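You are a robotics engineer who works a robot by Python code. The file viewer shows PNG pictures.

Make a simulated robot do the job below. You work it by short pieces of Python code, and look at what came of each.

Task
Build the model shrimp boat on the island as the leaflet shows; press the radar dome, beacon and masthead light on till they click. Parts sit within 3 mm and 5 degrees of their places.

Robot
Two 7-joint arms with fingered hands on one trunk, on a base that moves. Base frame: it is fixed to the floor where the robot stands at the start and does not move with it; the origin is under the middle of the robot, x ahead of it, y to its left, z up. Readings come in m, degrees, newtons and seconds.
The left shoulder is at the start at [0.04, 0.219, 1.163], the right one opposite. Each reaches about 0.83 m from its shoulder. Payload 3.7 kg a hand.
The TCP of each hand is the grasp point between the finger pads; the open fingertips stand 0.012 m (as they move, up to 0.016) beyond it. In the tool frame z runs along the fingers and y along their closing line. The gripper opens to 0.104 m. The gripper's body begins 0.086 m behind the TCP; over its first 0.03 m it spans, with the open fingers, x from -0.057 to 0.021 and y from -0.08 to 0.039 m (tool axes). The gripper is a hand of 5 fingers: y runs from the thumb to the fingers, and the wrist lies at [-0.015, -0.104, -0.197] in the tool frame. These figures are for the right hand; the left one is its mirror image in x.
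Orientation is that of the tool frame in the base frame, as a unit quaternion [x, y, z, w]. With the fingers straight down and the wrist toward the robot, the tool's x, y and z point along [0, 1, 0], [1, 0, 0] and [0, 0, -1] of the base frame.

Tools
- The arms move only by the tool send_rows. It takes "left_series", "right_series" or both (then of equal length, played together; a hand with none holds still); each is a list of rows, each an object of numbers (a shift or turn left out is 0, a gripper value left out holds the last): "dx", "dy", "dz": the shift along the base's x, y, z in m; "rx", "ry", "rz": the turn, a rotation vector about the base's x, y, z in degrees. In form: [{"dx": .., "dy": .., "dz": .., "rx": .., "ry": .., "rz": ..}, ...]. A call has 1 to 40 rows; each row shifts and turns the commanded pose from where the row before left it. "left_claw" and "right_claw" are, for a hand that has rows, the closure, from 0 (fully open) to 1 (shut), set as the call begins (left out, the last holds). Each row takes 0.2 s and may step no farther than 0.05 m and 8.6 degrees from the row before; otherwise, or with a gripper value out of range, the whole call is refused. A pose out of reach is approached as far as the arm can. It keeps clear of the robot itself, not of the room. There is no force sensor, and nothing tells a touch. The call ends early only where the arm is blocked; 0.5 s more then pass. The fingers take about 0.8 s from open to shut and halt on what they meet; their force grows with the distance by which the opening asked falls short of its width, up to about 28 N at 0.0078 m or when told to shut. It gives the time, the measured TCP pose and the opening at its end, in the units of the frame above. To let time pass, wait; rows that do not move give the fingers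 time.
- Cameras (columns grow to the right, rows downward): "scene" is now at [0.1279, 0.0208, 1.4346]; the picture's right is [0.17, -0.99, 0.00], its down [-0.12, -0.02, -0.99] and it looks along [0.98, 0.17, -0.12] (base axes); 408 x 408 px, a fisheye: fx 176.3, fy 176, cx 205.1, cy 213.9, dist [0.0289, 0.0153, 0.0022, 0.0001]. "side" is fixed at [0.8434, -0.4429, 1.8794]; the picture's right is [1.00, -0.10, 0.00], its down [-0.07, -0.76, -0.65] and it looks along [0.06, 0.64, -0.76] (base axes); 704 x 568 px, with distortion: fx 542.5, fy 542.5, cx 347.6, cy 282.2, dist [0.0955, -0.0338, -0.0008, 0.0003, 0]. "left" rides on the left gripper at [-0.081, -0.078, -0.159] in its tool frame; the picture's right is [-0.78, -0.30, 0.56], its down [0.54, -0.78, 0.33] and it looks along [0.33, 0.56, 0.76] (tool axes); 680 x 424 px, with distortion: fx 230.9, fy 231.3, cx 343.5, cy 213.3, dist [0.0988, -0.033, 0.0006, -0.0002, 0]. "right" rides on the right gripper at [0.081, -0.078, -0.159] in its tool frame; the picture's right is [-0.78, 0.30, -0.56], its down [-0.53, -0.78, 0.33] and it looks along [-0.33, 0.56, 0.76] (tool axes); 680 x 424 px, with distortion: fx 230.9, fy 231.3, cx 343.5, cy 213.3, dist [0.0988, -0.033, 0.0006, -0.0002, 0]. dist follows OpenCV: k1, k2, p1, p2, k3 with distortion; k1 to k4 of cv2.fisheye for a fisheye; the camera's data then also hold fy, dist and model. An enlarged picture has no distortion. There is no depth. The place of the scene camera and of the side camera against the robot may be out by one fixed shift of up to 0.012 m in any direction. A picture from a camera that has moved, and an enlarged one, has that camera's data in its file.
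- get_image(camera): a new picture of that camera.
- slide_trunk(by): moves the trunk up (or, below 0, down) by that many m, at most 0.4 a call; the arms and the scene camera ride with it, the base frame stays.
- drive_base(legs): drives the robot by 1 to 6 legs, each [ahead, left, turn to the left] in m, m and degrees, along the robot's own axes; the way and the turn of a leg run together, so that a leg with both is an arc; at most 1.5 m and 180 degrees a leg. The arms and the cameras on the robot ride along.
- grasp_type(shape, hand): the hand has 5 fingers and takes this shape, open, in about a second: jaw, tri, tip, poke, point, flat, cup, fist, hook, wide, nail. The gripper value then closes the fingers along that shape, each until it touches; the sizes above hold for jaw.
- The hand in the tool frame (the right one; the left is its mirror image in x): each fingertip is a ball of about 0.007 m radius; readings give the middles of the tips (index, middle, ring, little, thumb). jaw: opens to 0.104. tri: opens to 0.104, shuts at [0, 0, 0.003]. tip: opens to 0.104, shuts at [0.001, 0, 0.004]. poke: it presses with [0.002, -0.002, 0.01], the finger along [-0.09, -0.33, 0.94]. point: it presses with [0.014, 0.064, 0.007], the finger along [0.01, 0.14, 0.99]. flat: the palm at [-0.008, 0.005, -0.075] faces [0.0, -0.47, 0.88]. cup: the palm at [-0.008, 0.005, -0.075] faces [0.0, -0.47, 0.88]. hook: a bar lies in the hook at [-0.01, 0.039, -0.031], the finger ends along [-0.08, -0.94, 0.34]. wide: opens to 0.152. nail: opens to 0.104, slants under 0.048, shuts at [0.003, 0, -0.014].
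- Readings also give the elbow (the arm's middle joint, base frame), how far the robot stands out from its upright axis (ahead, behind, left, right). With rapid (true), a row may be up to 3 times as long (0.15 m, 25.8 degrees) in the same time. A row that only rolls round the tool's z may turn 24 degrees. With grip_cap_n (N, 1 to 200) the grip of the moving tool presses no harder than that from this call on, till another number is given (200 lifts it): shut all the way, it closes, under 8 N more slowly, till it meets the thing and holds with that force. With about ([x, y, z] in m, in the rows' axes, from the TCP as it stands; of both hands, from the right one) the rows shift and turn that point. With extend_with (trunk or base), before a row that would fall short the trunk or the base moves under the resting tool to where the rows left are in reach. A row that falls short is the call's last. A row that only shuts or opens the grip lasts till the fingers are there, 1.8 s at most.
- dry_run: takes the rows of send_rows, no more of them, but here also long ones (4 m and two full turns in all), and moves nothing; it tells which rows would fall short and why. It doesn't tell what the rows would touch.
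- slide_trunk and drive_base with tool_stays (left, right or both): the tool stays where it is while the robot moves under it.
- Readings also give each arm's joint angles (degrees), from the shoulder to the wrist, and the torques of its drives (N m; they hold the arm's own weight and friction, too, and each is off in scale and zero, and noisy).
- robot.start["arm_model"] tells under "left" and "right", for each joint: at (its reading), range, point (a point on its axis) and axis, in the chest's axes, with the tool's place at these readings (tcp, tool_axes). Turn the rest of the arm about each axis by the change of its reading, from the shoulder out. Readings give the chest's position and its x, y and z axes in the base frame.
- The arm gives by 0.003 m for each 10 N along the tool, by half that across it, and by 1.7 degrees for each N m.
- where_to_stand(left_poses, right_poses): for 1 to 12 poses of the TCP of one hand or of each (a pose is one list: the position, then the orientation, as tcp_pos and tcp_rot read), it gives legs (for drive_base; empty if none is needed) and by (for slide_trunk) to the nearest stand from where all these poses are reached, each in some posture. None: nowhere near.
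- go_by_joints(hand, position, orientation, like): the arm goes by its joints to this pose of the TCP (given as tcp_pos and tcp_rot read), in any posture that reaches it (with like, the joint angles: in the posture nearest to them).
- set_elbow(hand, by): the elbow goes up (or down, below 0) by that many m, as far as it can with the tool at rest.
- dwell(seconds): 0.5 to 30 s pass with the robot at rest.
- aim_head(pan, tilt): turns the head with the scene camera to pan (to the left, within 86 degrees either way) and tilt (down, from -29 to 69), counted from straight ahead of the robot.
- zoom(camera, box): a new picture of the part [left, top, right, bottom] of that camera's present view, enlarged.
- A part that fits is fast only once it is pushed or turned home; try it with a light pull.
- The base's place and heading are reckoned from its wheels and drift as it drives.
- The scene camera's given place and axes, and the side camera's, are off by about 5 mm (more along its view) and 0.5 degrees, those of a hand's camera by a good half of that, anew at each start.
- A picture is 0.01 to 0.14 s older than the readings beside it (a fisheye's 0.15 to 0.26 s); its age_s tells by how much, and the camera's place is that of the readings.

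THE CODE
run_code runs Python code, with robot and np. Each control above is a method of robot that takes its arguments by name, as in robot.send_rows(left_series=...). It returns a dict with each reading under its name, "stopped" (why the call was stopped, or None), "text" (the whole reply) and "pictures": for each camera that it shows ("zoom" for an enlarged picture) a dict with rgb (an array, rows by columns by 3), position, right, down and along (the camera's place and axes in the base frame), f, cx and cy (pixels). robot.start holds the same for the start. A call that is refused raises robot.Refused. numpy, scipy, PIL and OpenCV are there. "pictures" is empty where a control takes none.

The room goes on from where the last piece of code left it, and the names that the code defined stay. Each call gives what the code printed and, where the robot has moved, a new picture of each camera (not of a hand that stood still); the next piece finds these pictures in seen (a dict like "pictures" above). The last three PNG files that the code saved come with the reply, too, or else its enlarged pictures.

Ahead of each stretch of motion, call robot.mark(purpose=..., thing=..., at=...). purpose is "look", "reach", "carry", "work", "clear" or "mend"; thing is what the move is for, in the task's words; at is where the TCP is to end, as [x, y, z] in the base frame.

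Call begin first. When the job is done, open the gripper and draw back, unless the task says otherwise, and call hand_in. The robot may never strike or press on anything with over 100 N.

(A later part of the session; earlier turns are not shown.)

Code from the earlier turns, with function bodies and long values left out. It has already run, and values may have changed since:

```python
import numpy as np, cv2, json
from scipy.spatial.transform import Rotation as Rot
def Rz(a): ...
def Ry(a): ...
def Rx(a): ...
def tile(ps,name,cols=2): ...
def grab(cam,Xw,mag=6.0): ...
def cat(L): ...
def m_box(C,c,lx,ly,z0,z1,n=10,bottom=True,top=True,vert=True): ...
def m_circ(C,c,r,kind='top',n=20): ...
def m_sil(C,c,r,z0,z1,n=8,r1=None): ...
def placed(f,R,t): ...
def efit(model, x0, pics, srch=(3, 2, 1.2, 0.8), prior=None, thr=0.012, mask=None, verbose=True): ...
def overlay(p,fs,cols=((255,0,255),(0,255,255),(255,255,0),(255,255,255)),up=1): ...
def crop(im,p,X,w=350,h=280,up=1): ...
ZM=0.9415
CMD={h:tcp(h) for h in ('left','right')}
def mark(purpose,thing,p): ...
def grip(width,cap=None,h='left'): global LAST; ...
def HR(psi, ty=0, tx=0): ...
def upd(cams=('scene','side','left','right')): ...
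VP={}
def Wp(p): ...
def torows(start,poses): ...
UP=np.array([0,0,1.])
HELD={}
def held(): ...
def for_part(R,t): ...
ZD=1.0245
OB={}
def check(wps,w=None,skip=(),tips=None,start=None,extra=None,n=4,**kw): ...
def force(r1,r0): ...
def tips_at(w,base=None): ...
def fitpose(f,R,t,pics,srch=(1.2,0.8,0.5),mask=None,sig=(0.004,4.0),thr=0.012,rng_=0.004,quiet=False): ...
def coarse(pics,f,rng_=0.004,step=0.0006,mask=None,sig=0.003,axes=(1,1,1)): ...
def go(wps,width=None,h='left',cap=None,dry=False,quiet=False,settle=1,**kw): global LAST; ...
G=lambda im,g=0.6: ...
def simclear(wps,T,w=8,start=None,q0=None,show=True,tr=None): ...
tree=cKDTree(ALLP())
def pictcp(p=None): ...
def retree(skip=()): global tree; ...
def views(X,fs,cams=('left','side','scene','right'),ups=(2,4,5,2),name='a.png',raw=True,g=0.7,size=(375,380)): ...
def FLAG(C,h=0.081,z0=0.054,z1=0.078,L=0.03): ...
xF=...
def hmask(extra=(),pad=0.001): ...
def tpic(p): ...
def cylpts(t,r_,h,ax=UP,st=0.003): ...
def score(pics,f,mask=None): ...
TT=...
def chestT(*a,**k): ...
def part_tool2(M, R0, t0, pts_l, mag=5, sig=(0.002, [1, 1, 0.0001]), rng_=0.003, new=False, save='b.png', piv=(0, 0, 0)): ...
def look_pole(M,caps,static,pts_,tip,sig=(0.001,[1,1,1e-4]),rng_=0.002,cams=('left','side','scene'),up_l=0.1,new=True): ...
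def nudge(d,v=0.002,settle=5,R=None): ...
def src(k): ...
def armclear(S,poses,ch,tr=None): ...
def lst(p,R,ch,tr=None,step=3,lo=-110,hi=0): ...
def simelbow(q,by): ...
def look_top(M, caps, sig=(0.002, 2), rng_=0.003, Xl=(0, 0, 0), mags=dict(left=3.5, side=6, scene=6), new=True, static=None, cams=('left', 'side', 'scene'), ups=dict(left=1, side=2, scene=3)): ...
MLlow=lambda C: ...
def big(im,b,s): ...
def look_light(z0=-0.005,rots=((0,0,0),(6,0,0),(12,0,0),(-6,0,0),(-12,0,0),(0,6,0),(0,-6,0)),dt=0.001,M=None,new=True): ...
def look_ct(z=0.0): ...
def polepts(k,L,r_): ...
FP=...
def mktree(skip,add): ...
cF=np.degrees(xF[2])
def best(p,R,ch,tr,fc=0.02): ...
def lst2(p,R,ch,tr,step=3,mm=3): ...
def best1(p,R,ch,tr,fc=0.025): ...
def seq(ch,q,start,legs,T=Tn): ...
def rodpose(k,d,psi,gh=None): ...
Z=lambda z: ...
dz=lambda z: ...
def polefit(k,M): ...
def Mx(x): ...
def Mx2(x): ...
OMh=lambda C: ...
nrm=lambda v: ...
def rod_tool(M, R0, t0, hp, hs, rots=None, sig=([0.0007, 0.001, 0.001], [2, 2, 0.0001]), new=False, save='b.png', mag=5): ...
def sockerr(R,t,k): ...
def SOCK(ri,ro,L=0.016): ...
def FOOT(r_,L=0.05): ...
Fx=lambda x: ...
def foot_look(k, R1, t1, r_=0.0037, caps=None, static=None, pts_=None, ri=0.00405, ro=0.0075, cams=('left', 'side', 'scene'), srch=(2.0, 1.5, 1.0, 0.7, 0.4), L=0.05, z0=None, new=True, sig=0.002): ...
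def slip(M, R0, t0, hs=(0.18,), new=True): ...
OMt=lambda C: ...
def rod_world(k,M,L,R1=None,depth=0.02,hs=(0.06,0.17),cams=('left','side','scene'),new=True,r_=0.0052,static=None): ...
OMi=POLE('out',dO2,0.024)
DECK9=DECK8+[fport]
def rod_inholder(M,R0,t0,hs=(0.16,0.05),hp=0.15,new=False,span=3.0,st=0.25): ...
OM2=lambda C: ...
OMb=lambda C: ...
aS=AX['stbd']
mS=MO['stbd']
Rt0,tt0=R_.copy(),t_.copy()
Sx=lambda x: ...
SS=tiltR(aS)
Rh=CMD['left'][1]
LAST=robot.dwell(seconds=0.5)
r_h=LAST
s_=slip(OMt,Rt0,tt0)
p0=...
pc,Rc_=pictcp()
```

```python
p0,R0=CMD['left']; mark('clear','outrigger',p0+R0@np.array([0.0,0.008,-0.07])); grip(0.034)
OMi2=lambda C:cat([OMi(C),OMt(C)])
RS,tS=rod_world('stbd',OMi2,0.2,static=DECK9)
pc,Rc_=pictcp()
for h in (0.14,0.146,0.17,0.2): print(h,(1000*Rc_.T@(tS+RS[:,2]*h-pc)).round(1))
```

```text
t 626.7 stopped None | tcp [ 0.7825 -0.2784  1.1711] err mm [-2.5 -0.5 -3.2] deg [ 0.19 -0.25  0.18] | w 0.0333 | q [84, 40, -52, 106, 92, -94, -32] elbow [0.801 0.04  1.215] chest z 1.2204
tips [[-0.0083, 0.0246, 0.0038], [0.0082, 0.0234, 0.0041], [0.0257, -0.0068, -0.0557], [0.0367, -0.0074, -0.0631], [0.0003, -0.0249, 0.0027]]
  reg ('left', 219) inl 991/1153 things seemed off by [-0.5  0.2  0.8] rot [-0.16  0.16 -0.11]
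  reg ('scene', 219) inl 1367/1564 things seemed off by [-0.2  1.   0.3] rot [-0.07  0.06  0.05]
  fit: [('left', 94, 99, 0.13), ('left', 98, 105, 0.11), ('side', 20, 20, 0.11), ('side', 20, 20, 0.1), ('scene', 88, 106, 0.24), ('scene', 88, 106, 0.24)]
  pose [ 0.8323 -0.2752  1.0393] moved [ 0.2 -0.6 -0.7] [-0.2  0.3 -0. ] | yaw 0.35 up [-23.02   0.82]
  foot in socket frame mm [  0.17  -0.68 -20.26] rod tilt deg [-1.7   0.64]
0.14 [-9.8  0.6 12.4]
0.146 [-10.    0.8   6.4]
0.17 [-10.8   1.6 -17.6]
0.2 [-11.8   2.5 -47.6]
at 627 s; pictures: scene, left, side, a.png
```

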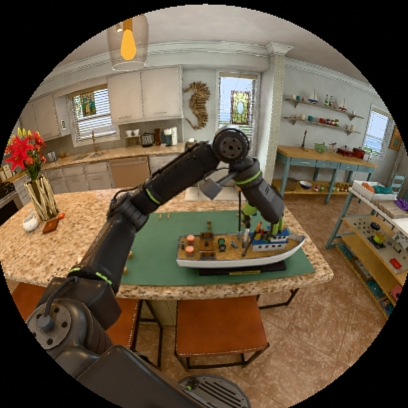

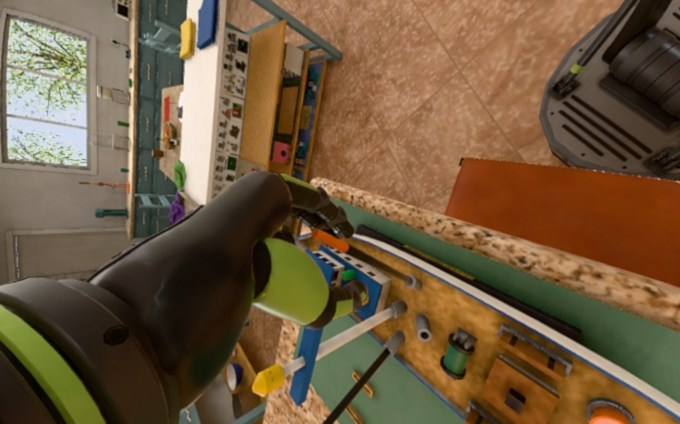

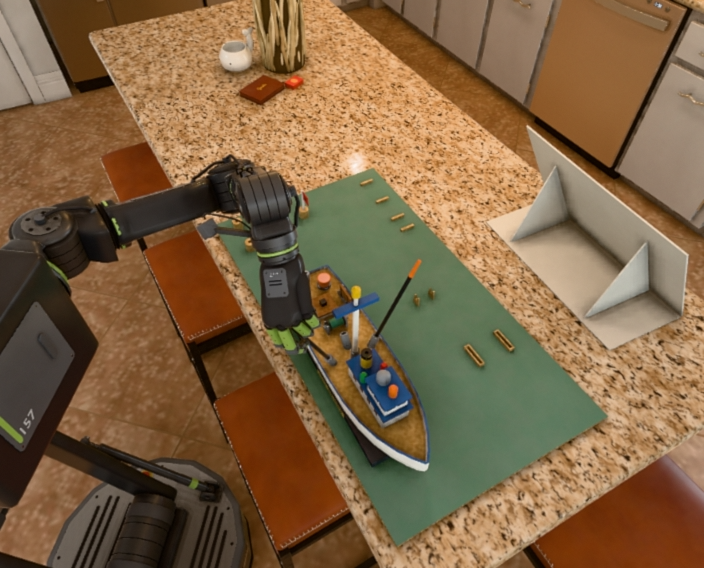

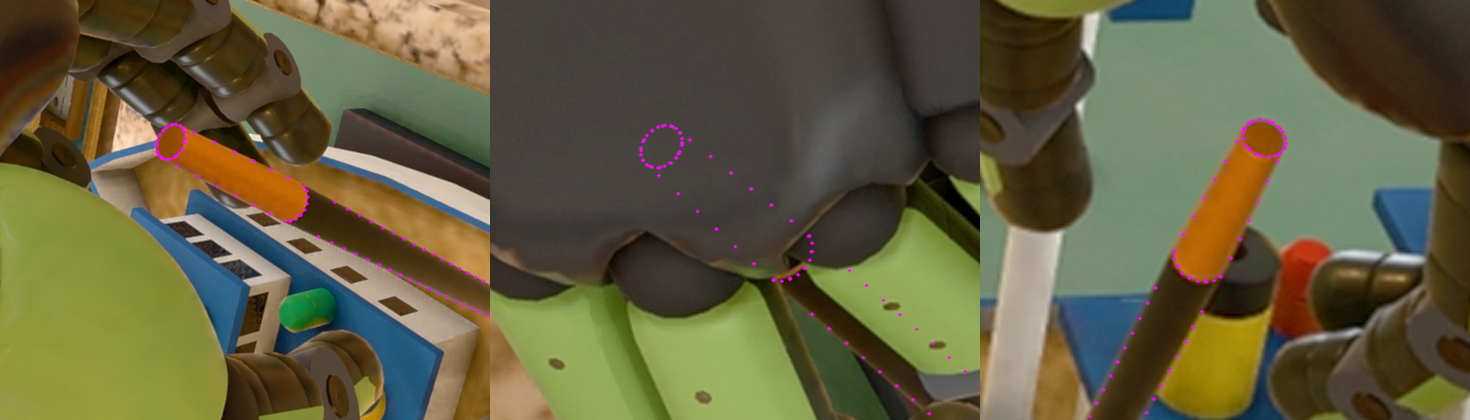

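```python
OB['stbd']=cylpts(tS,0.0037,0.2,RS[:,2]); FP['stbd']=OB['stbd']; fstbd=placed(OMi,RS,tS); DECK10=DECK9+[fstbd]; retree()
T=np.array(LAST['left_fingertips']); p0,R0=CMD['left']; off=pc-p0; print('true-cmd',(1000*off).round(1))
fs=np.array([0.8791,-0.0790,ZD+0.0266]); chN=chestT()
def flagpose(foot,c,ty=30,a=0.016,h=0.068):
    R=HR(c+90,ty); u=np.array([np.cos(np.radians(c)),np.sin(np.radians(c)),0]); return np.array(foot)+a*u+dz(h)-R@np.array([0,0,0.004]),R
fpk=np.array([xF[0]+0.068*xF[3],xF[1],ZM]); Tf=tips_at(0.018,TT)
for ty in (25,35):
    pg,Rg=flagpose(fpk,cF,ty); ph=pg+dz(0.04); pe,Re=flagpose(fs+dz(0.009),89.6,ty)
    toF=[(p0+R0@np.array([-0.006,0.002,-0.03]),R0,0.02),(p0+R0@np.array([-0.006,0.003,-0.068]),R0,0.03),(np.array([0.82,-0.14,1.245]),HR(-95)),(np.array([0.95,0.05,1.16]),HR(-35,ty*0.6)),(ph+[0,-0.015,0.03],Rg),(ph,Rg,0.02)]
    toS=[(pg+dz(0.035),Rg,0.012),(pg+[-0.01,-0.02,0.08],HR(-20,ty)),(np.array([0.94,0.08,1.13]),HR(-90,ty)),(np.array([0.89,-0.02,1.15]),HR(-160,ty)),(pe+[0,0.008,0.016],Re),(pe,Re,0.012)]
    trF=mktree(('flagH_rod','flagcloth'),())
    print(ty); seq(chN,np.array(LAST['left_joint angles']),CMD['left'],[('toF',toF,tree),('down',[(pg,Rg,0.015)],trF),('toS',toS,trF),('in',[(pe-dz(0.03),Re,0.01)],trF)],T=Tf)
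    allp=[(w[0],w[1]) for w in toF]+[(pg,Rg)]+[(w[0],w[1]) for w in toS]+[(pe-dz(0.03),Re)]
    r=robot.dry_run(left_series=torows(CMD['left'],allp)); print(r['text'][:700])
```

```text
true-cmd [-1.6 -0.4 -1.3]
25
toF      rows 24 hand 2 fore 137 upper 148 joint 15 dqmax 6 | q [59, 93, -59, 103, 48, -82, 45] el [0.677 0.284 1.238]
down     rows 4 hand 37 fore 116 upper 223 joint 33 dqmax 1 | q [56, 92, -63, 103, 45, -77, 50] el [0.679 0.283 1.235]
toS      rows 30 hand 40 fore 118 upper 177 joint 7 dqmax 20 | q [127, 65, -127, 77, 147, -104, -142] el [0.752 0.188 1.309]
in       rows 5 hand 41 fore 196 upper 210 joint 11 dqmax 1 | q [124, 66, -128, 78, 145, -100, -144] el [0.753 0.19  1.3  ]
every row is in reach
left fingertips at the last pose, as now bent (base frame): [[0.87, 0.407, 1.083], [0.874, 0.392, 1.09], [0.902, 0.409, 1.152], [0.904, 0.402, 1.163], [0.92, 0.412, 1.088]]
35
toF      rows 25 hand 2 fore 137 upper 149 joint 15 dqmax 6 | q [59, 88, -59, 104, 39, -91, 42] el [0.696 0.269 1.223]
down     rows 4 hand 36 fore 117 upper 196 joint 24 dqmax 1 | q [55, 87, -63, 103, 37, -87, 47] el [0.697 0.268 1.218]
toS      rows 30 hand 39 fore 118 upper 174 joint 8 dqmax 20 | q [114, 72, -108, 78, 145, -104, -144] el [0.746 0.209 1.271]
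in       rows 5 hand 40 fore 163 upper 184 joint 11 dqmax 0 | q [111, 73, -110, 79, 144, -101, -147] el [0.746 0.212 1.264]
every row is in reach
left fingertips at the last pose, as now bent (base frame): [[0.87, 0.406, 1.082], [0.874, 0.392, 1.091], [0.899, 0.42, 1.15], [0.9, 0.415, 1.163], [0.92, 0.412, 1.088]]
at 627 s; pictures: scene, side
```

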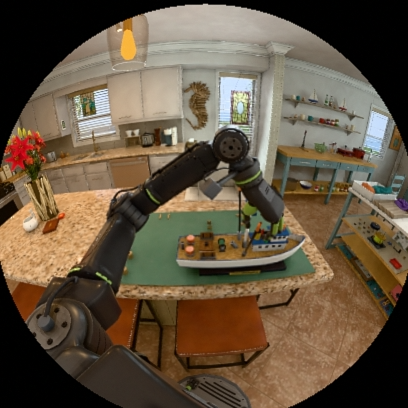

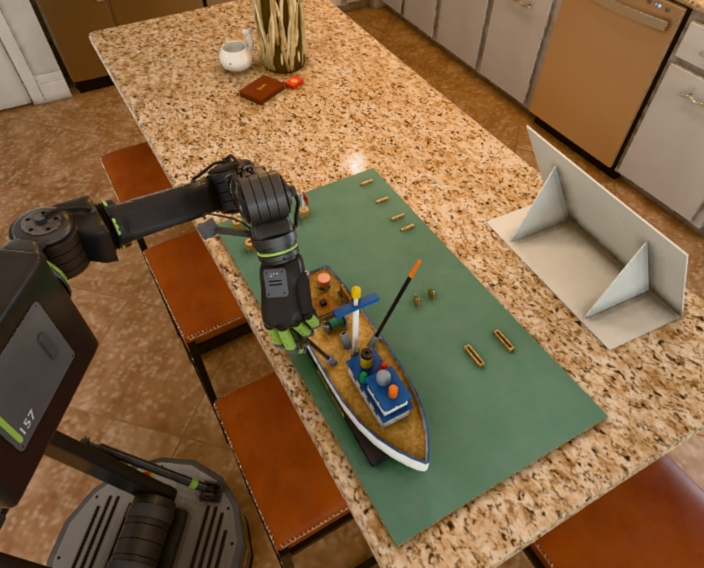

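```python
ty=30; pg,Rg=flagpose(fpk,cF,ty); ph=pg+dz(0.04)
toF=[(p0+R0@np.array([-0.006,0.002,-0.03]),R0,0.02),(p0+R0@np.array([-0.006,0.003,-0.068]),R0,0.03),(np.array([0.80,-0.16,1.245]),HR(-100)),(np.array([0.95,0.05,1.16]),HR(-35,ty*0.6)),(ph+[0,-0.015,0.03],Rg),(ph,Rg,0.02)]
check([(w[0]+off,)+w[1:] for w in toF[:3]],tips=T,start=(p0+off,R0)); check(toF[3:],tips=T,start=toF[2][:2]); simclear(toF,T)
if go(toF,dry=True,w=8):
    go(toF[:3],settle=0,w=8,ease=False); mark('reach','flag',ph); go(toF[3:],width=0.018,w=8,settle=3); LAST=robot.dwell(seconds=0.5)
    upd(); pc,Rc_=pictcp(); print('hand-cmd',(1000*(pc-CMD['left'][0])).round(1))
    RF0=Ry(np.degrees(xF[3]))@Rz(cF); tF0=np.array([xF[0],xF[1],ZM])
    ps=views(tF0+[0,-0.012,0.06],[placed(lambda C:FLAG(C,xF[5],xF[6],xF[7],xF[8]),RF0,tF0)],cams=('left','side','scene'),ups=(1,3,4),size=(490,420))
```

```text
clearances mm (pose/20,capsule): [('stbd', 7, 6, 1), ('ct', 39, 0, 11), ('mast', 73, 0, 11), ('ml', 74, 0, 9)]
  clearances mm (pose/44,capsule): [('flagH_rod', 27, 43, 11), ('flagcloth', 28, 43, 1), ('boomH_rod', 69, 43, 11), ('flagH', 77, 43, 1)]
25 rows (hand,caps,forearm,table,joint): [(11, 1, 137, 229, 20), (11, 1, 146, 236, 19), (12, 1, 160, 249, 17), (9, 1, 177, 259, 16), (11, 1, 196, 258, 15), (29, 1, 190, 253, 15), (54, 1, 174, 248, 15), (80, 1, 164, 244, 15), (100, 0, 160, 242, 16), (117, 2, 162, 242, 18), (134, 0, 171, 243, 20), (144, 1, 183, 247, 22), (134, 1, 198, 253, 25), (129, 1, 211, 260, 28), (133, 1, 219, 266, 30), (141, 1, 223, 272, 30), (149, 1, 220, 275, 30), (141, 3, 213, 275, 31), (117, 3, 204, 268, 30), (95, 3, 191, 252, 28), (74, 1, 177, 236, 25), (56, 1, 162, 219, 23), (41, 1, 150, 202, 24), (31, 11, 143, 189, 27), (27, 11, 140, 185, 27)]
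  end q [59, 90, -59, 104, 44, -87, 44] elbow [0.686 0.277 1.231] wrist [0.896 0.071 1.23 ]
25 every row is in reach
t 628.7 stopped None | tcp [ 0.7979 -0.1591  1.243 ] err mm [-2.1  0.9 -2. ] deg [ 0.03  0.15 -0.22] | w 0.0334 | q [87, 58, -42, 102, 111, -99, -13] elbow [0.78  0.139 1.232] chest z 1.2163
t 633.8 stopped None | tcp [0.9927 0.1641 1.0511] err mm [-2.2 -0.2 -1.8] deg [-0.05  0.13  0.01] | w 0.0168 | q [56, 90, -56, 102, 44, -86, 42] elbow [0.684 0.27  1.226] chest z 1.2173
hand-cmd [-2.4 -0.4 -2. ]
at 634 s; pictures: scene, left, side, a.png
```

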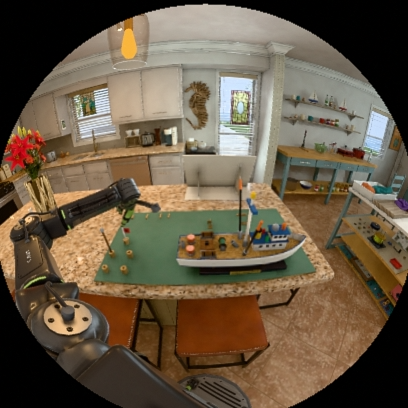

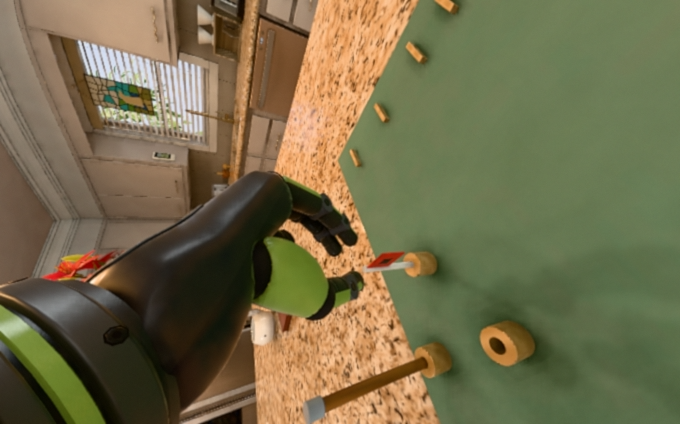

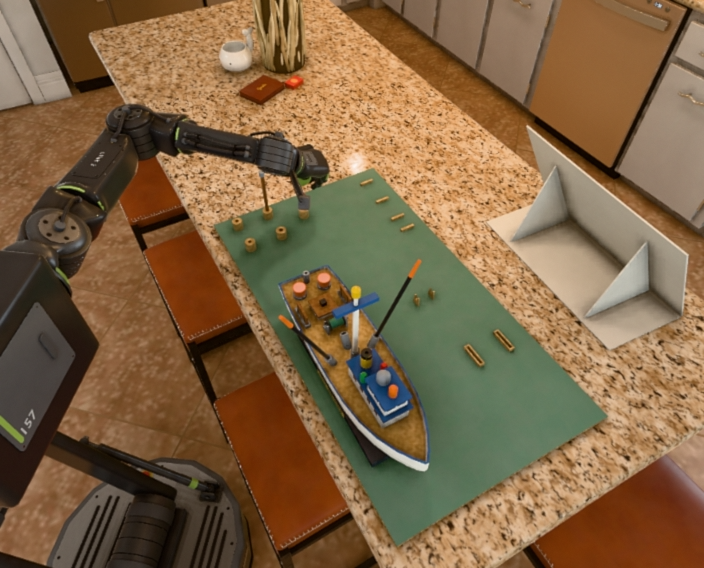

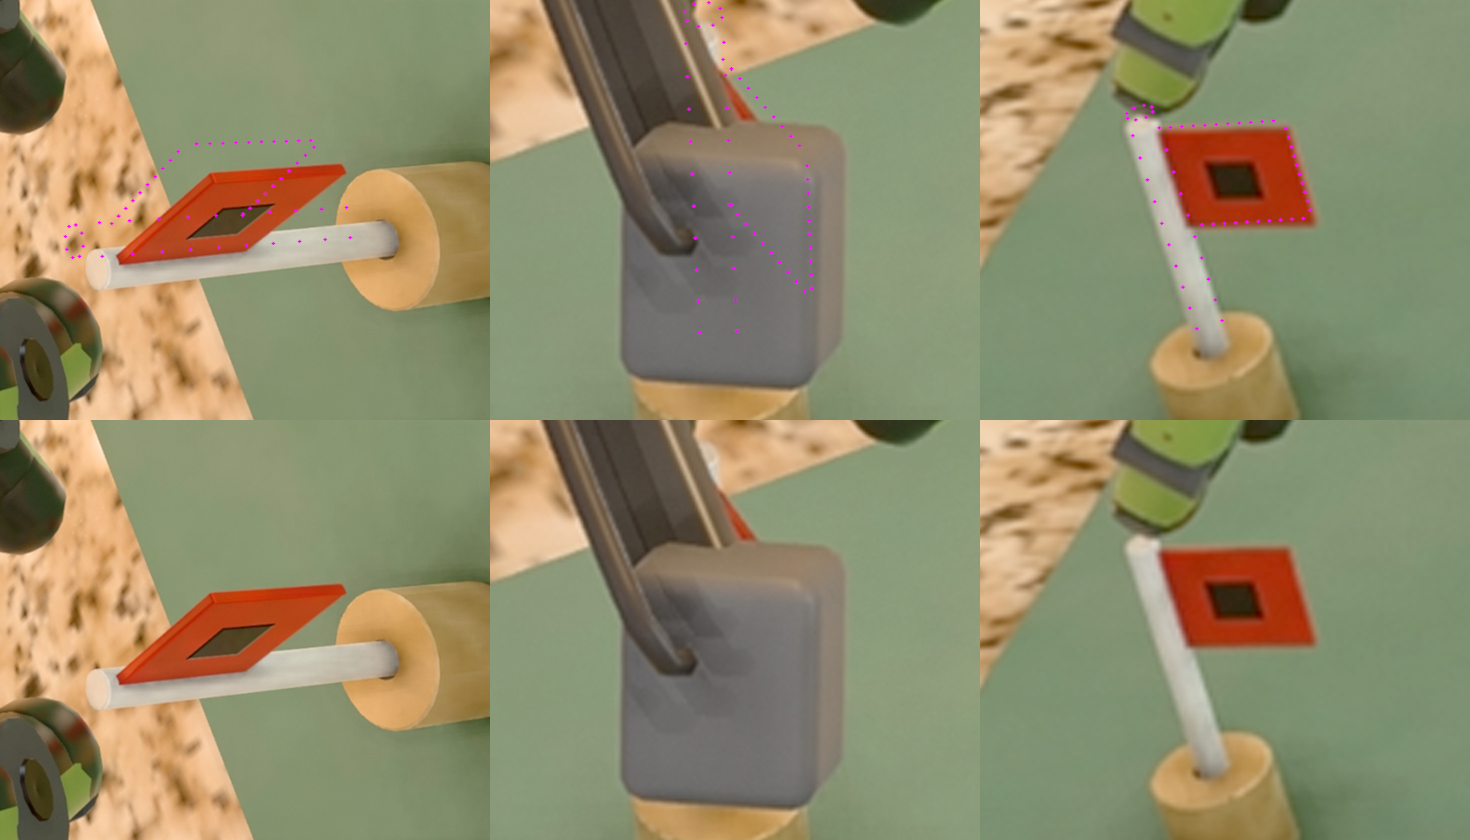

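```python
hm=hmask(); pl=grab('left',tF0+[0,-0.008,0.05],5); pS=grab('scene',tF0+[0,-0.008,0.05],6)
HOLDER=lambda C:cat([m_circ(C,(0,0,0.02235),0.01177,'top',32),m_circ(C,(0,0,0),0.01177,'bottom',24),m_sil(C,(0,0),0.01177,0.002,0.021,6)])
hx={}
for p in (pl,pS):
    x0=coarse([p],placed(HOLDER,np.eye(3),tF0),0.005,0.0005,hm,sig=0.004,axes=np.array([True,True,False]))
    x=efit(lambda x:placed(HOLDER,np.eye(3),tF0+x),x0,[p],srch=(1.2,0.8,0.5),mask=hm,prior=[0.003,0.003,0.0003]); hx[p['cam']]=x; print(p['cam'],(1000*x).round(2))
def FLG(rp=0.0025,h=0.083,z0=0.055,z1=0.079,L=0.0295,th=0.0016,zs=0.025,bottom=False):
    def g(C):
        Ls=[m_sil(C,(0,0),rp,zs,z0-0.001,14),m_circ(C,(0,0,h),rp,'top',14)]
        P,T_,v=m_box(C,((L+0.003)/2,0),L-0.003,th,z0,z1,12); Ls.append((P,T_,v&(P[:,0]>0.0035)))
        if bottom: Ls.append(m_circ(C,(0,0,0),rp,'bottom',16))
        return cat(Ls)
    return g
tile([G(overlay(p,[placed(HOLDER,np.eye(3),tF0+hx[p['cam']]),placed(FLG(),Rz(cF),tF0+hx[p['cam']])],up=u),0.75) if u==1 else G(crop(overlay(p,[placed(HOLDER,np.eye(3),tF0+hx[p['cam']]),placed(FLG(),Rz(cF),tF0+hx[p['cam']])],up=u),p,tF0+[0,-0.008,0.05],680,424,u),0.75) for p,u in ((pl,1),(pS,4))],'a.png',2)
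```

```text
  fit: [('left', 51, 51, 0.03)]
left [-2.96 -0.55  0.33]
  fit: [('scene', 53, 53, 0.11)]
scene [0.16 0.9  0.  ]
at 634 s; pictures: a.png
```

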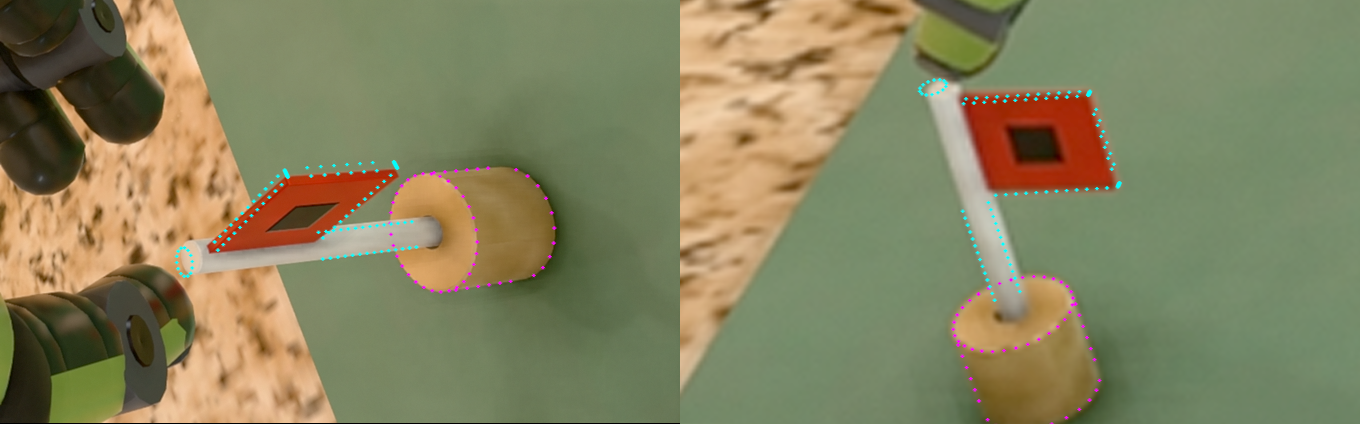

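```python
def shifted(p,d):
    q=Wp(p); p=dict(p); key=(p['cam'],'loc'); VP[key]=(q['position']-d,np.stack([q['right'],q['down'],q['along']],1)); p['vid']=key; p['cam']=p['cam']+'_'; return p
def unmask(hm):
    def m2(p,q,P,uv): p=dict(p); p['cam']=p['cam'].rstrip('_'); q=dict(q); q['cam']=p['cam']; return hm(p,q,P,uv)
    return m2
ps=[shifted(pl,hx['left']),shifted(pS,hx['scene'])]
def Fm(x,**k): return placed(FLG(0.0028+x[5],0.0825+x[6],0.055+x[7],0.0795+x[8],0.030+x[9],0.002+x[10],**k),Rot.from_rotvec([x[2],x[3],0]).as_matrix()@Rz(-90+np.degrees(x[4])),tF0+[x[0],x[1],0])
x=np.zeros(11); x[2]=0.01
for it in range(2): x=efit(Fm,x,ps,srch=(1.5,1.0,0.7,0.5,0.35),mask=unmask(hm),prior=[0.0004,0.0004,0.02,0.02,0.1,0.0005,0.002,0.002,0.002,0.002,0.0005],thr=0.008); print((1000*x).round(2),np.degrees(x[2:5]).round(2))
tile([G(crop(overlay(p,[Fm(x)],up=u),p,tF0+[0,-0.008,0.055],740,520,u),0.75) for p,u in zip(ps,(2,6))],'a.png',2); xFl=x.copy()
```

```text
fit: [('left_', 111, 111, 0.03), ('scene_', 92, 113, 0.41)]
[ 0.06 -0.   21.48 -0.75 10.42  0.19 -0.09  1.63  1.26 -1.39 -0.49] [ 1.23 -0.04  0.6 ]
  fit: [('left_', 111, 111, 0.03), ('scene_', 92, 113, 0.42)]
[ 0.09  0.06 23.35 -1.53 11.31  0.19 -0.02  1.67  1.34 -1.45 -0.49] [ 1.34 -0.09  0.65]
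at 634 s; pictures: a.png
```

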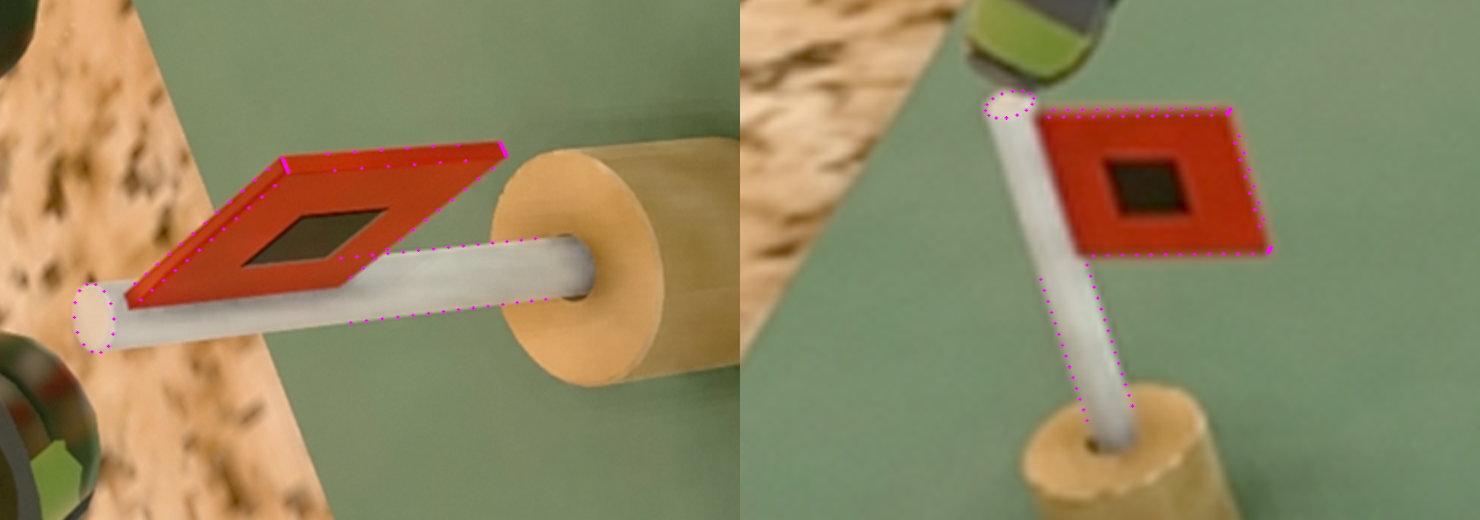

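```python
FD=dict(rp=0.00295,h=0.0825,z0=0.0567,z1=0.0808,L=0.0286,th=0.0015); FM=FLG(**FD); FMb=FLG(**FD,zs=0.001,bottom=True)
x=xFl; Rw=Rot.from_rotvec([x[2],x[3],0]).as_matrix()@Rz(-90+np.degrees(x[4])); tw=tF0+hx['left']+[x[0],x[1],0]
pc,Rc_=pictcp(); R_,t_=part_tool2(FM,Rc_.T@Rw,Rc_.T@(tw-pc),[(0.008,0,0.055)],sig=(0.001,[0.5,0.5,1]),piv=(0.016,0,0.069),rng_=0,save=None)
p0,R0=CMD['left']; Rw,tw=R0@R_,p0+R0@t_     # flag as seen from the commanded pose
cw=np.degrees(np.arctan2(Rw[1,0],Rw[0,0])); Rg=HR(cw+90,ty); cp=np.array([0.016,0,0.069]); pg=tw+Rw@cp-Rg@np.array([0,0,0.004]); print('yaw',cw,'move',(1000*(pg-p0)).round(1))
mark('reach','flag',pg); go([(pg+dz(0.022),Rg,0.01),(pg,Rg,0.012)],settle=3,w=2.5)
R_,t_=part_tool2(FM,Rg.T@Rw,Rg.T@(tw-pg),[(0.008,0,0.06),(0.0,0,0.035)],sig=(0.0015,[0.5,0.5,1]),piv=cp,rng_=0.002,new=True)
print('pinch point',(1000*(t_+R_@cp)).round(1),'normal',np.degrees(R_[:,1]).round(1))
```

```text
fit: [('left', 110, 112, 0.03)]
  pose [-0.0199 -0.0039  0.0349] moved [-0.1 -0.  -0.4] [-0.03 -0.2   0.09] | yaw -176.21 up [27.61 -0.12]
yaw -89.33097340048475 move [ -3.9  -2.1 -36.7]
t 636.2 stopped None | tcp [0.9878 0.1615 1.0153] err mm [-3.2 -0.8 -0.9] deg [-0.08  0.27 -0.02] | w 0.0168 | q [52, 92, -59, 104, 43, -79, 46] elbow [0.68  0.274 1.227] chest z 1.2173
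  fit: [('left', 86, 90, 0.04), ('left', 89, 90, 0.04)]
  pose [-0.0011 -0.0003  0.0023] moved [-1.1 -0.3 -1.7] [-0.1  -0.66  0.55] | yaw -179.39 up [28.18  0.13]
pinch point [-1.1 -0.3  2.3] normal [-0.5 57.3 -0.1]
at 636 s; pictures: scene, left, side, b.png
```

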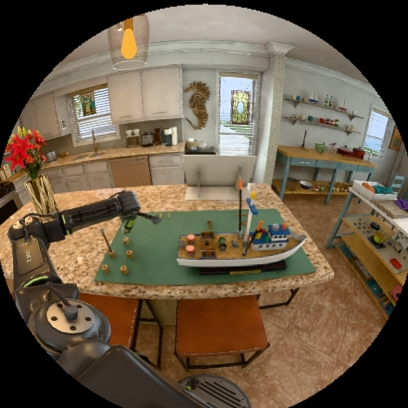

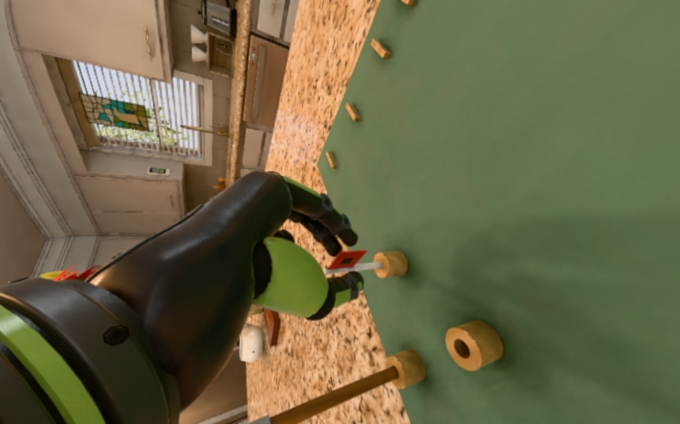

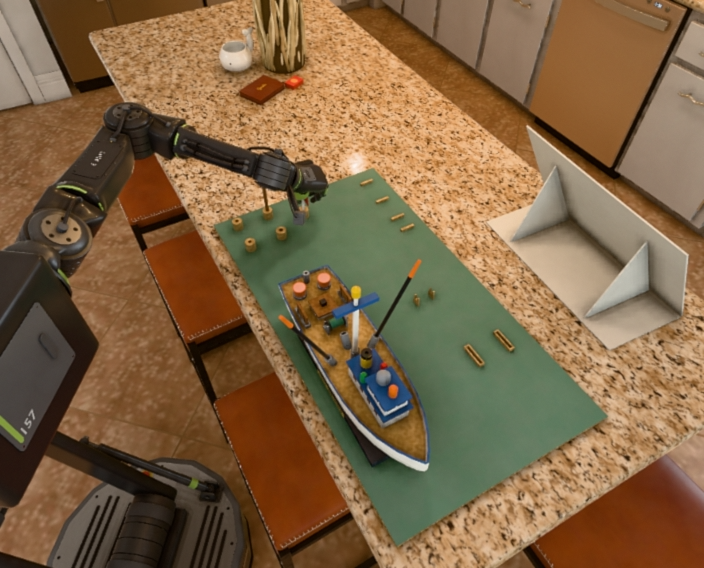

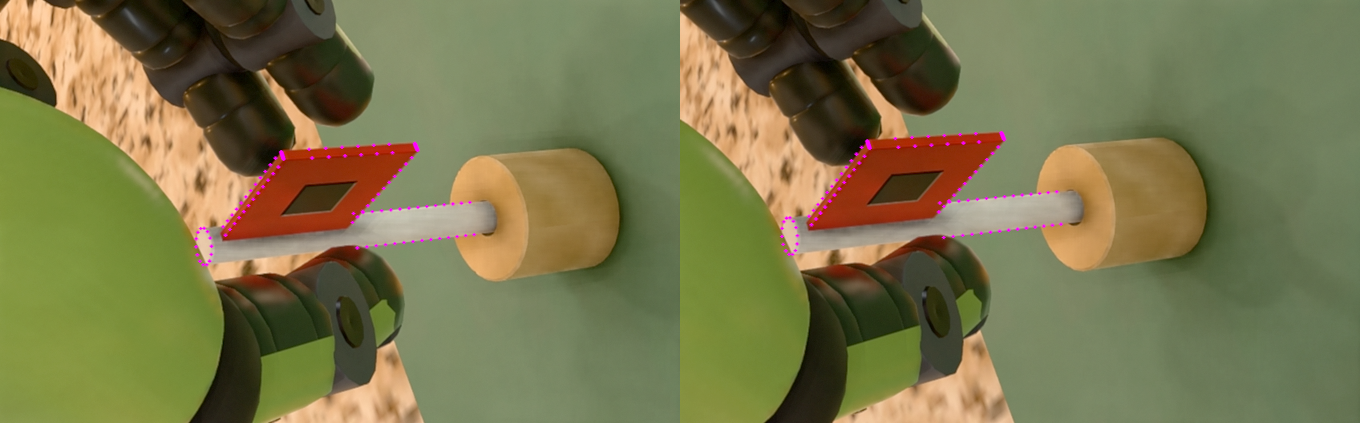

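```python
nudge([0,-0.0022,0],v=0.002,settle=1); grip(0.0,cap=3); T=np.array(LAST['left_fingertips'])
R_,t_=part_tool2(FM,R_,t_+Rg.T@np.array([0,0.0022,0]),[(0.008,0,0.06),(0.0,0,0.035)],sig=(0.0015,[1.5,1.5,1.5]),piv=cp,rng_=0.002,new=True)
print('pinch point',(1000*(t_+R_@cp)).round(1),'normal',np.degrees(R_[:,1]).round(1),'tips in flag frame',[(1000*R_.T@(P-t_)).round(1).tolist() for P in T[[0,1,4]]])
```

```text
t 636.9 stopped None | tcp [0.9875 0.1601 1.0157] err mm [-3.5  0.  -0.5] deg [-0.08  0.27 -0.02] | w 0.0168 | q [52, 91, -59, 104, 43, -80, 46] elbow [0.679 0.274 1.225] chest z 1.2173
t 638.0 stopped None | tcp [0.9874 0.1606 1.0157] err mm [-3.6  0.6 -0.5] deg [-0.08  0.27 -0.02] | w 0.0001 | q [52, 91, -59, 104, 43, -80, 46] elbow [0.679 0.273 1.227] chest z 1.2173
tips [[-0.0086, 0.0056, 0.0055], [0.0091, 0.0069, 0.0038], [0.025, -0.0069, -0.0571], [0.0364, -0.0079, -0.0627], [0.0, -0.0079, 0.0022]]
  fit: [('left', 64, 68, 0.05), ('left', 62, 67, 0.05)]
  pose [-0.0025 -0.0022  0.0025] moved [-3.3 -1.9 -0.8] [-1.32  3.29  2.4 ] | yaw -176.36 up [25.27  0.08]
pinch point [-2.5 -2.2  2.5] normal [-3.  57.2 -1.4] tips in flag frame [[19.7, 8.0, 63.6], [4.6, 8.4, 73.0], [14.3, -5.9, 70.4]]
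at 638 s; pictures: scene, left, side, b.png
```

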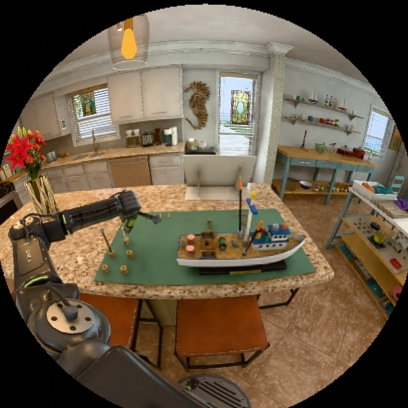

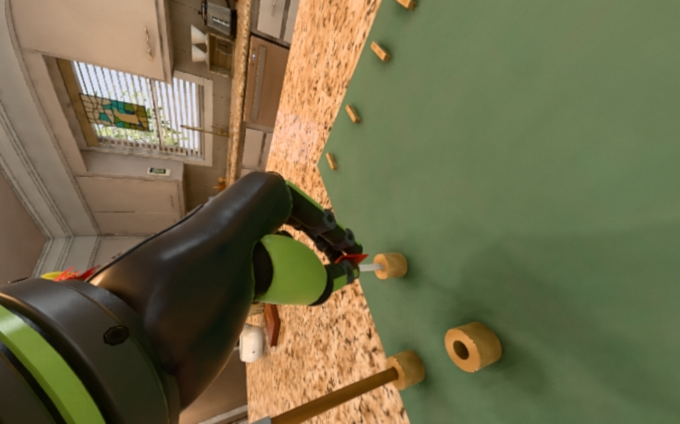

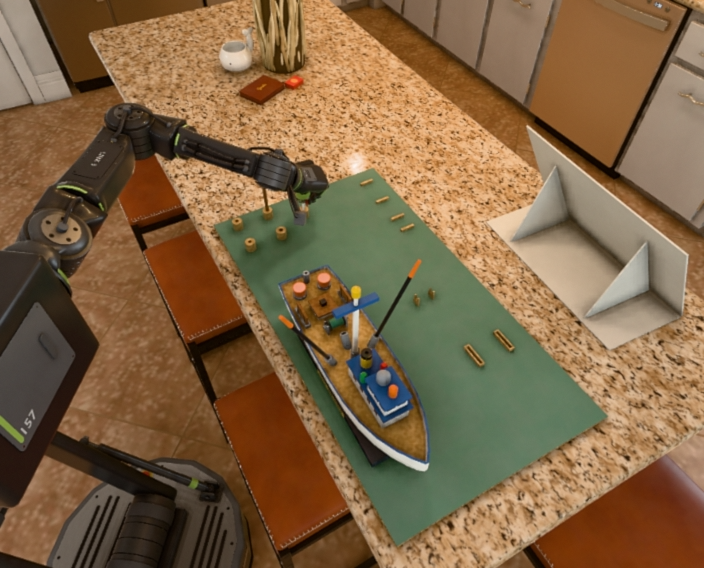

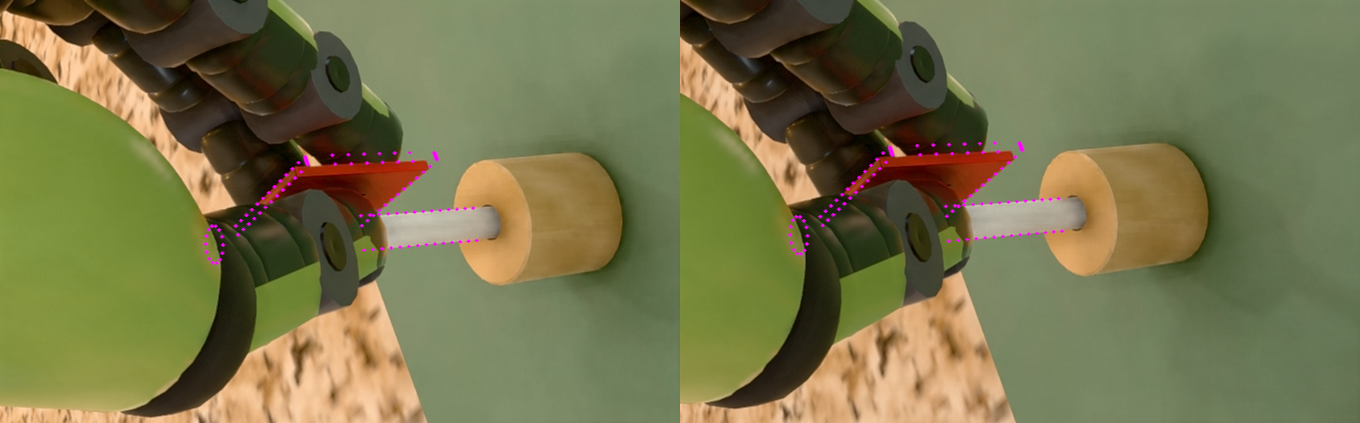

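```python
def flag_tool(M,R0,t0,piv,yaws=np.arange(-12,12.1,2),tilts=(-2,0,2),sig=(0.0004,[1.5,1.5,3]),pts=((0.008,0,0.06),(0,0,0.03)),new=False,save='b.png',nb=6):
    if new: upd()
    pc,Rc_=pictcp(); piv=np.array(piv,float); Mp=placed(M,np.eye(3),-piv); p0s=[grab('left',pc+Rc_@(t0+R0@np.array(P)),6) for P in pts]; ps=[tpic(p) for p in p0s]; hm=hmask(); qs={id(p):(p0,Wp(p0)) for p,p0 in zip(ps,p0s)}
    mask=lambda pp,q,P,uv: hm(*qs[id(pp)],P@Rc_.T+pc,uv); tp=t0+R0@piv
    c=sorted([(score(ps,placed(Mp,R0@Rx(a)@Ry(b)@Rz(y),tp),mask),a,b,y) for a in tilts for b in tilts for y in yaws],reverse=True); out=[]
    for s,a,b,y in c[:nb]:
        R,t=fitpose(Mp,R0@Rx(a)@Ry(b)@Rz(y),tp,ps,mask=mask,sig=sig,rng_=0,quiet=True,srch=(1.0,0.7,0.4)); out.append((score(ps,placed(Mp,R,t),mask),R,t-R@piv))
    out.sort(key=lambda o:-o[0]); print('  ',[(round(s),(1000*t).round(1).tolist(),np.degrees(Rot.from_matrix(R0.T@R).as_rotvec()).round(1).tolist()) for s,R,t in out[:4]]); s,R,t=out[0]
    print('  tips in flag frame',[(1000*R.T@(P-t)).round(1).tolist() for P in np.array(LAST['left_fingertips'])[[0,1,4]]])
    if save: tile([G(overlay(p,[placed(M,R,t)]),0.75) for p in ps[:2]],save,2)
    return R,t
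Rv=pictcp()[1].T; t0_=Rg.T@(tw-CMD['left'][0])
R3,t3=part_tool2(HOLDER,Rv,t0_,[(0,0,0.02)],sig=(0.002,[1e-3,1e-3,1e-4]),piv=(0,0,0.011),save=None); print('holder',(1000*t3).round(1))
R_,t_=flag_tool(FM,Rg.T@Rw,t3,(0,0,0.011),tilts=(-2,-1,0,1,2),sig=(0.0002,[1.5,1.5,3]))
```

```text
fit: [('left', 51, 51, 0.05)]
  pose [-0.0127  0.0002  0.0641] moved [-0.9  0.1  0.4] [ 0. -0.  0.] | yaw 90.74 up [28.68 -0.1 ]
holder [-18.2   0.2  73.6]
   [(139, [-19.5, -1.2, 72.2], [-0.8, -0.0, -5.3]), (138, [-19.5, -1.2, 72.1], [-0.8, -0.1, -5.2]), (106, [-17.8, -0.5, 73.8], [-0.2, 2.4, -2.9]), (104, [-12.4, 2.3, 74.1], [1.9, 5.7, -5.0])]
  tips in flag frame [[21.9, 8.0, 63.7], [7.2, 7.9, 73.8], [17.3, -6.0, 70.6]]
at 638 s; pictures: b.png
```

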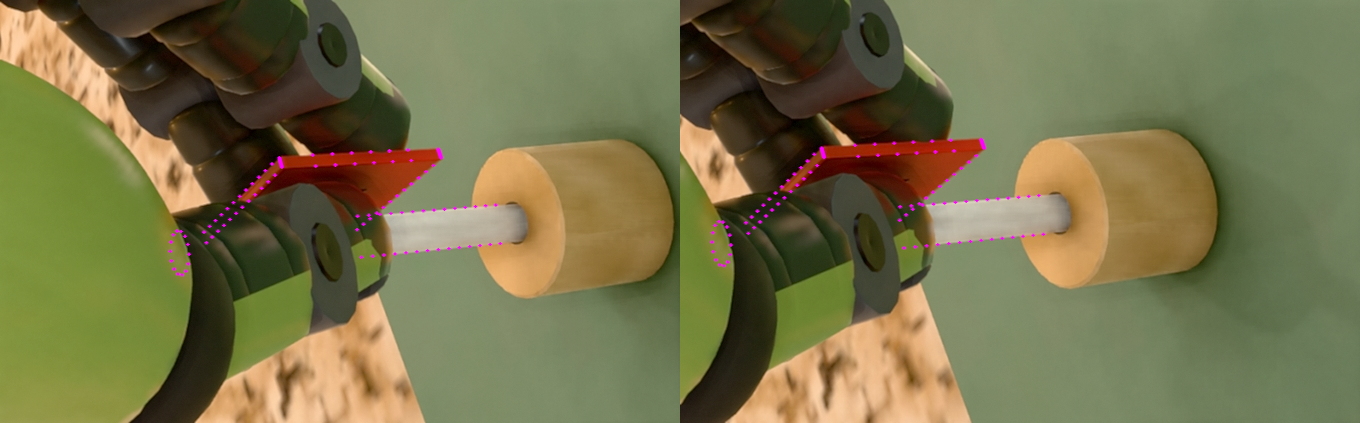

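```python
HELD['R']=R_.copy(); HELD['t']=t_.copy(); OB.pop('flagH_rod'); OB.pop('flagcloth'); retree(); p0,R0=CMD['left']; a0=held()[0][:,2]; print(a0.round(3))
pe,Re=for_part(Rz(89.6),fs-dz(0.02)); mark('carry','flag',pe)
go([(p0+0.034*(a0+UP)/2,R0,0.009)],settle=2); print(LAST['left_fingertips']); T=np.array(LAST['left_fingertips'])
R_,t_=flag_tool(FMb,R_,t_,(0.016,0,0.069),yaws=(-3,-1.5,0,1.5,3),tilts=(-4,-3,-2,-1,0,1,2,3,4),sig=(0.0004,[1.5,1.5,2]),new=True,pts=((0.008,0,0.06),(0,0,0.02)))
```

```text
[ 0.013 -0.021  1.   ]
t 639.8 stopped None | tcp [0.9889 0.1589 1.0479] err mm [-2.3 -0.8 -2.3] deg [-0.08  0.27 -0.02] | w 0.0001 | q [55, 92, -56, 104, 45, -84, 41] elbow [0.679 0.276 1.231] chest z 1.2173
[[-0.0086, 0.0056, 0.0055], [0.0093, 0.0054, 0.0036], [0.0251, -0.0055, -0.0603], [0.0374, -0.0073, -0.0648], [0.0, -0.0079, 0.0022]]
   [(143, [-18.7, -5.5, 71.1], [-2.6, 0.7, 2.2]), (136, [-19.3, -6.2, 68.9], [-2.4, 1.0, 1.9]), (135, [-19.3, -6.2, 68.8], [-2.3, 1.0, 2.0]), (135, [-20.4, -6.2, 71.8], [-3.3, -1.2, 2.5])]
  tips in flag frame [[21.3, 8.8, 63.2], [6.4, 7.2, 73.2], [16.0, -5.4, 69.4]]
at 640 s; pictures: scene, left, side, b.png
```

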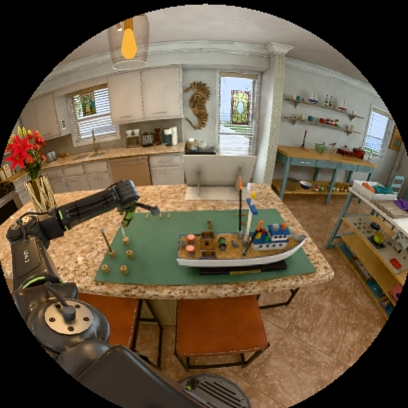

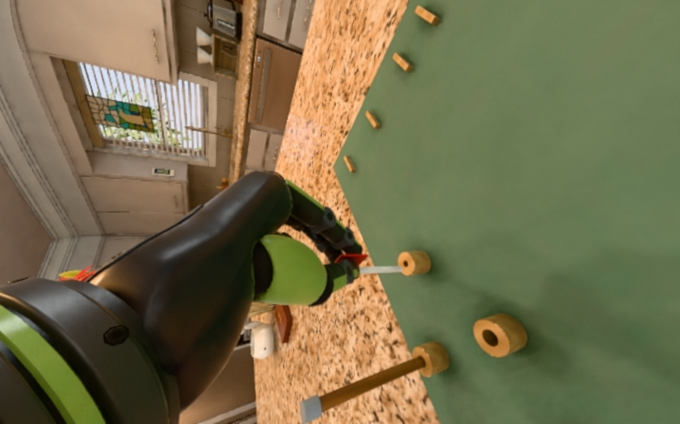

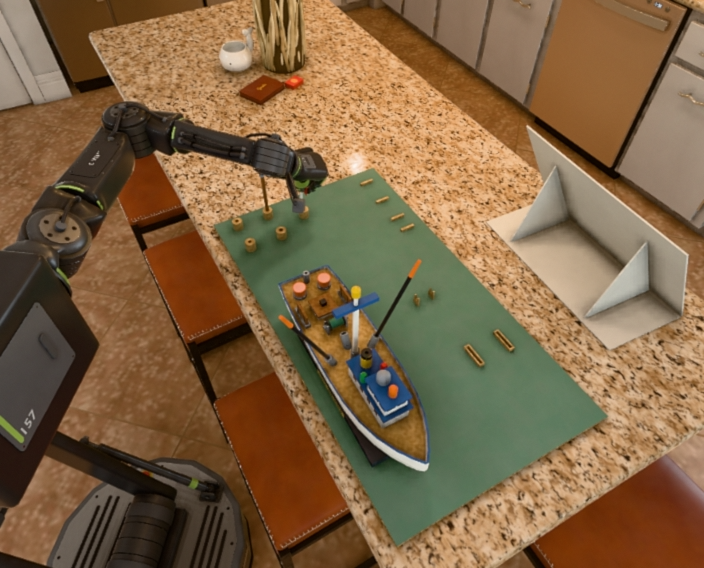

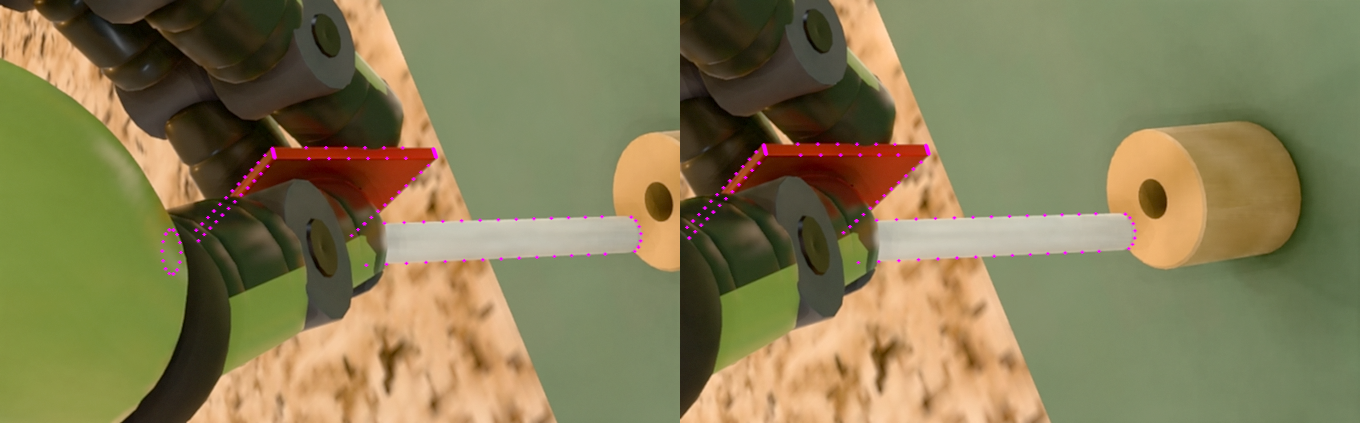

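```python
HELD['R']=R_.copy(); HELD['t']=t_.copy(); Rt0,tt0=R_.copy(),t_.copy()
wps=[for_part(Rz(-112),(0.982,0.16,1.02)),for_part(Rz(-180),(0.955,0.08,1.06)),for_part(Rz(-245),(0.895,-0.035,1.082)),for_part(Rz(89.6),fs+[0,0.008,0.026]),for_part(Rz(89.6),fs+[0.001,0.001,0.014])+(0.012,)]
ex=[(HELD['t'],HELD['t']+HELD['R'][:,2]*0.08,0.003)]
o=simclear(wps,T,w=7.5); check(wps,tips=T,extra=ex,n=6,w=7.5) if False else check(wps,tips=T,extra=ex,n=6); print(np.degrees(wps[-1][1][:,2]).round(1)); go(wps,dry=True,w=7.5)
```

```text
27 rows (hand,caps,forearm,table,joint): [(75, 1, 146, 186, 32), (80, 12, 157, 198, 35), (81, 11, 169, 213, 32), (83, 11, 177, 223, 30), (87, 11, 180, 229, 29), (91, 11, 181, 233, 29), (96, 11, 182, 237, 29), (102, 11, 183, 242, 30), (108, 12, 184, 246, 32), (113, 12, 184, 251, 33), (119, 12, 185, 255, 35), (125, 12, 186, 259, 36), (132, 12, 187, 263, 38), (141, 12, 187, 266, 38), (140, 1, 187, 268, 35), (132, 1, 185, 271, 32), (125, 1, 183, 274, 31), (117, 1, 181, 274, 30), (111, 1, 177, 266, 26), (106, 1, 173, 259, 21), (102, 1, 169, 252, 16), (98, 1, 163, 245, 11), (93, 1, 169, 256, 8), (88, 1, 181, 276, 7), (82, 1, 198, 277, 8), (75, 1, 207, 270, 10), (72, 1, 206, 268, 10)]
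  end q [127, 67, -128, 74, 151, -105, -141] elbow [0.746 0.188 1.303] wrist [0.989 0.024 1.311]
  clearances mm (pose/28,capsule): [('flagsock', 11, 27, 18), ('flagH', 16, 0, 18), ('basP', 27, 27, 18), ('basS', 28, 27, 18), ('rim', 30, 27, 18), ('deck', 38, 27, 18)]
[ -1.6 -26.9 -50.5]
27 every row is in reach
at 640 s; pictures: scene, side
```

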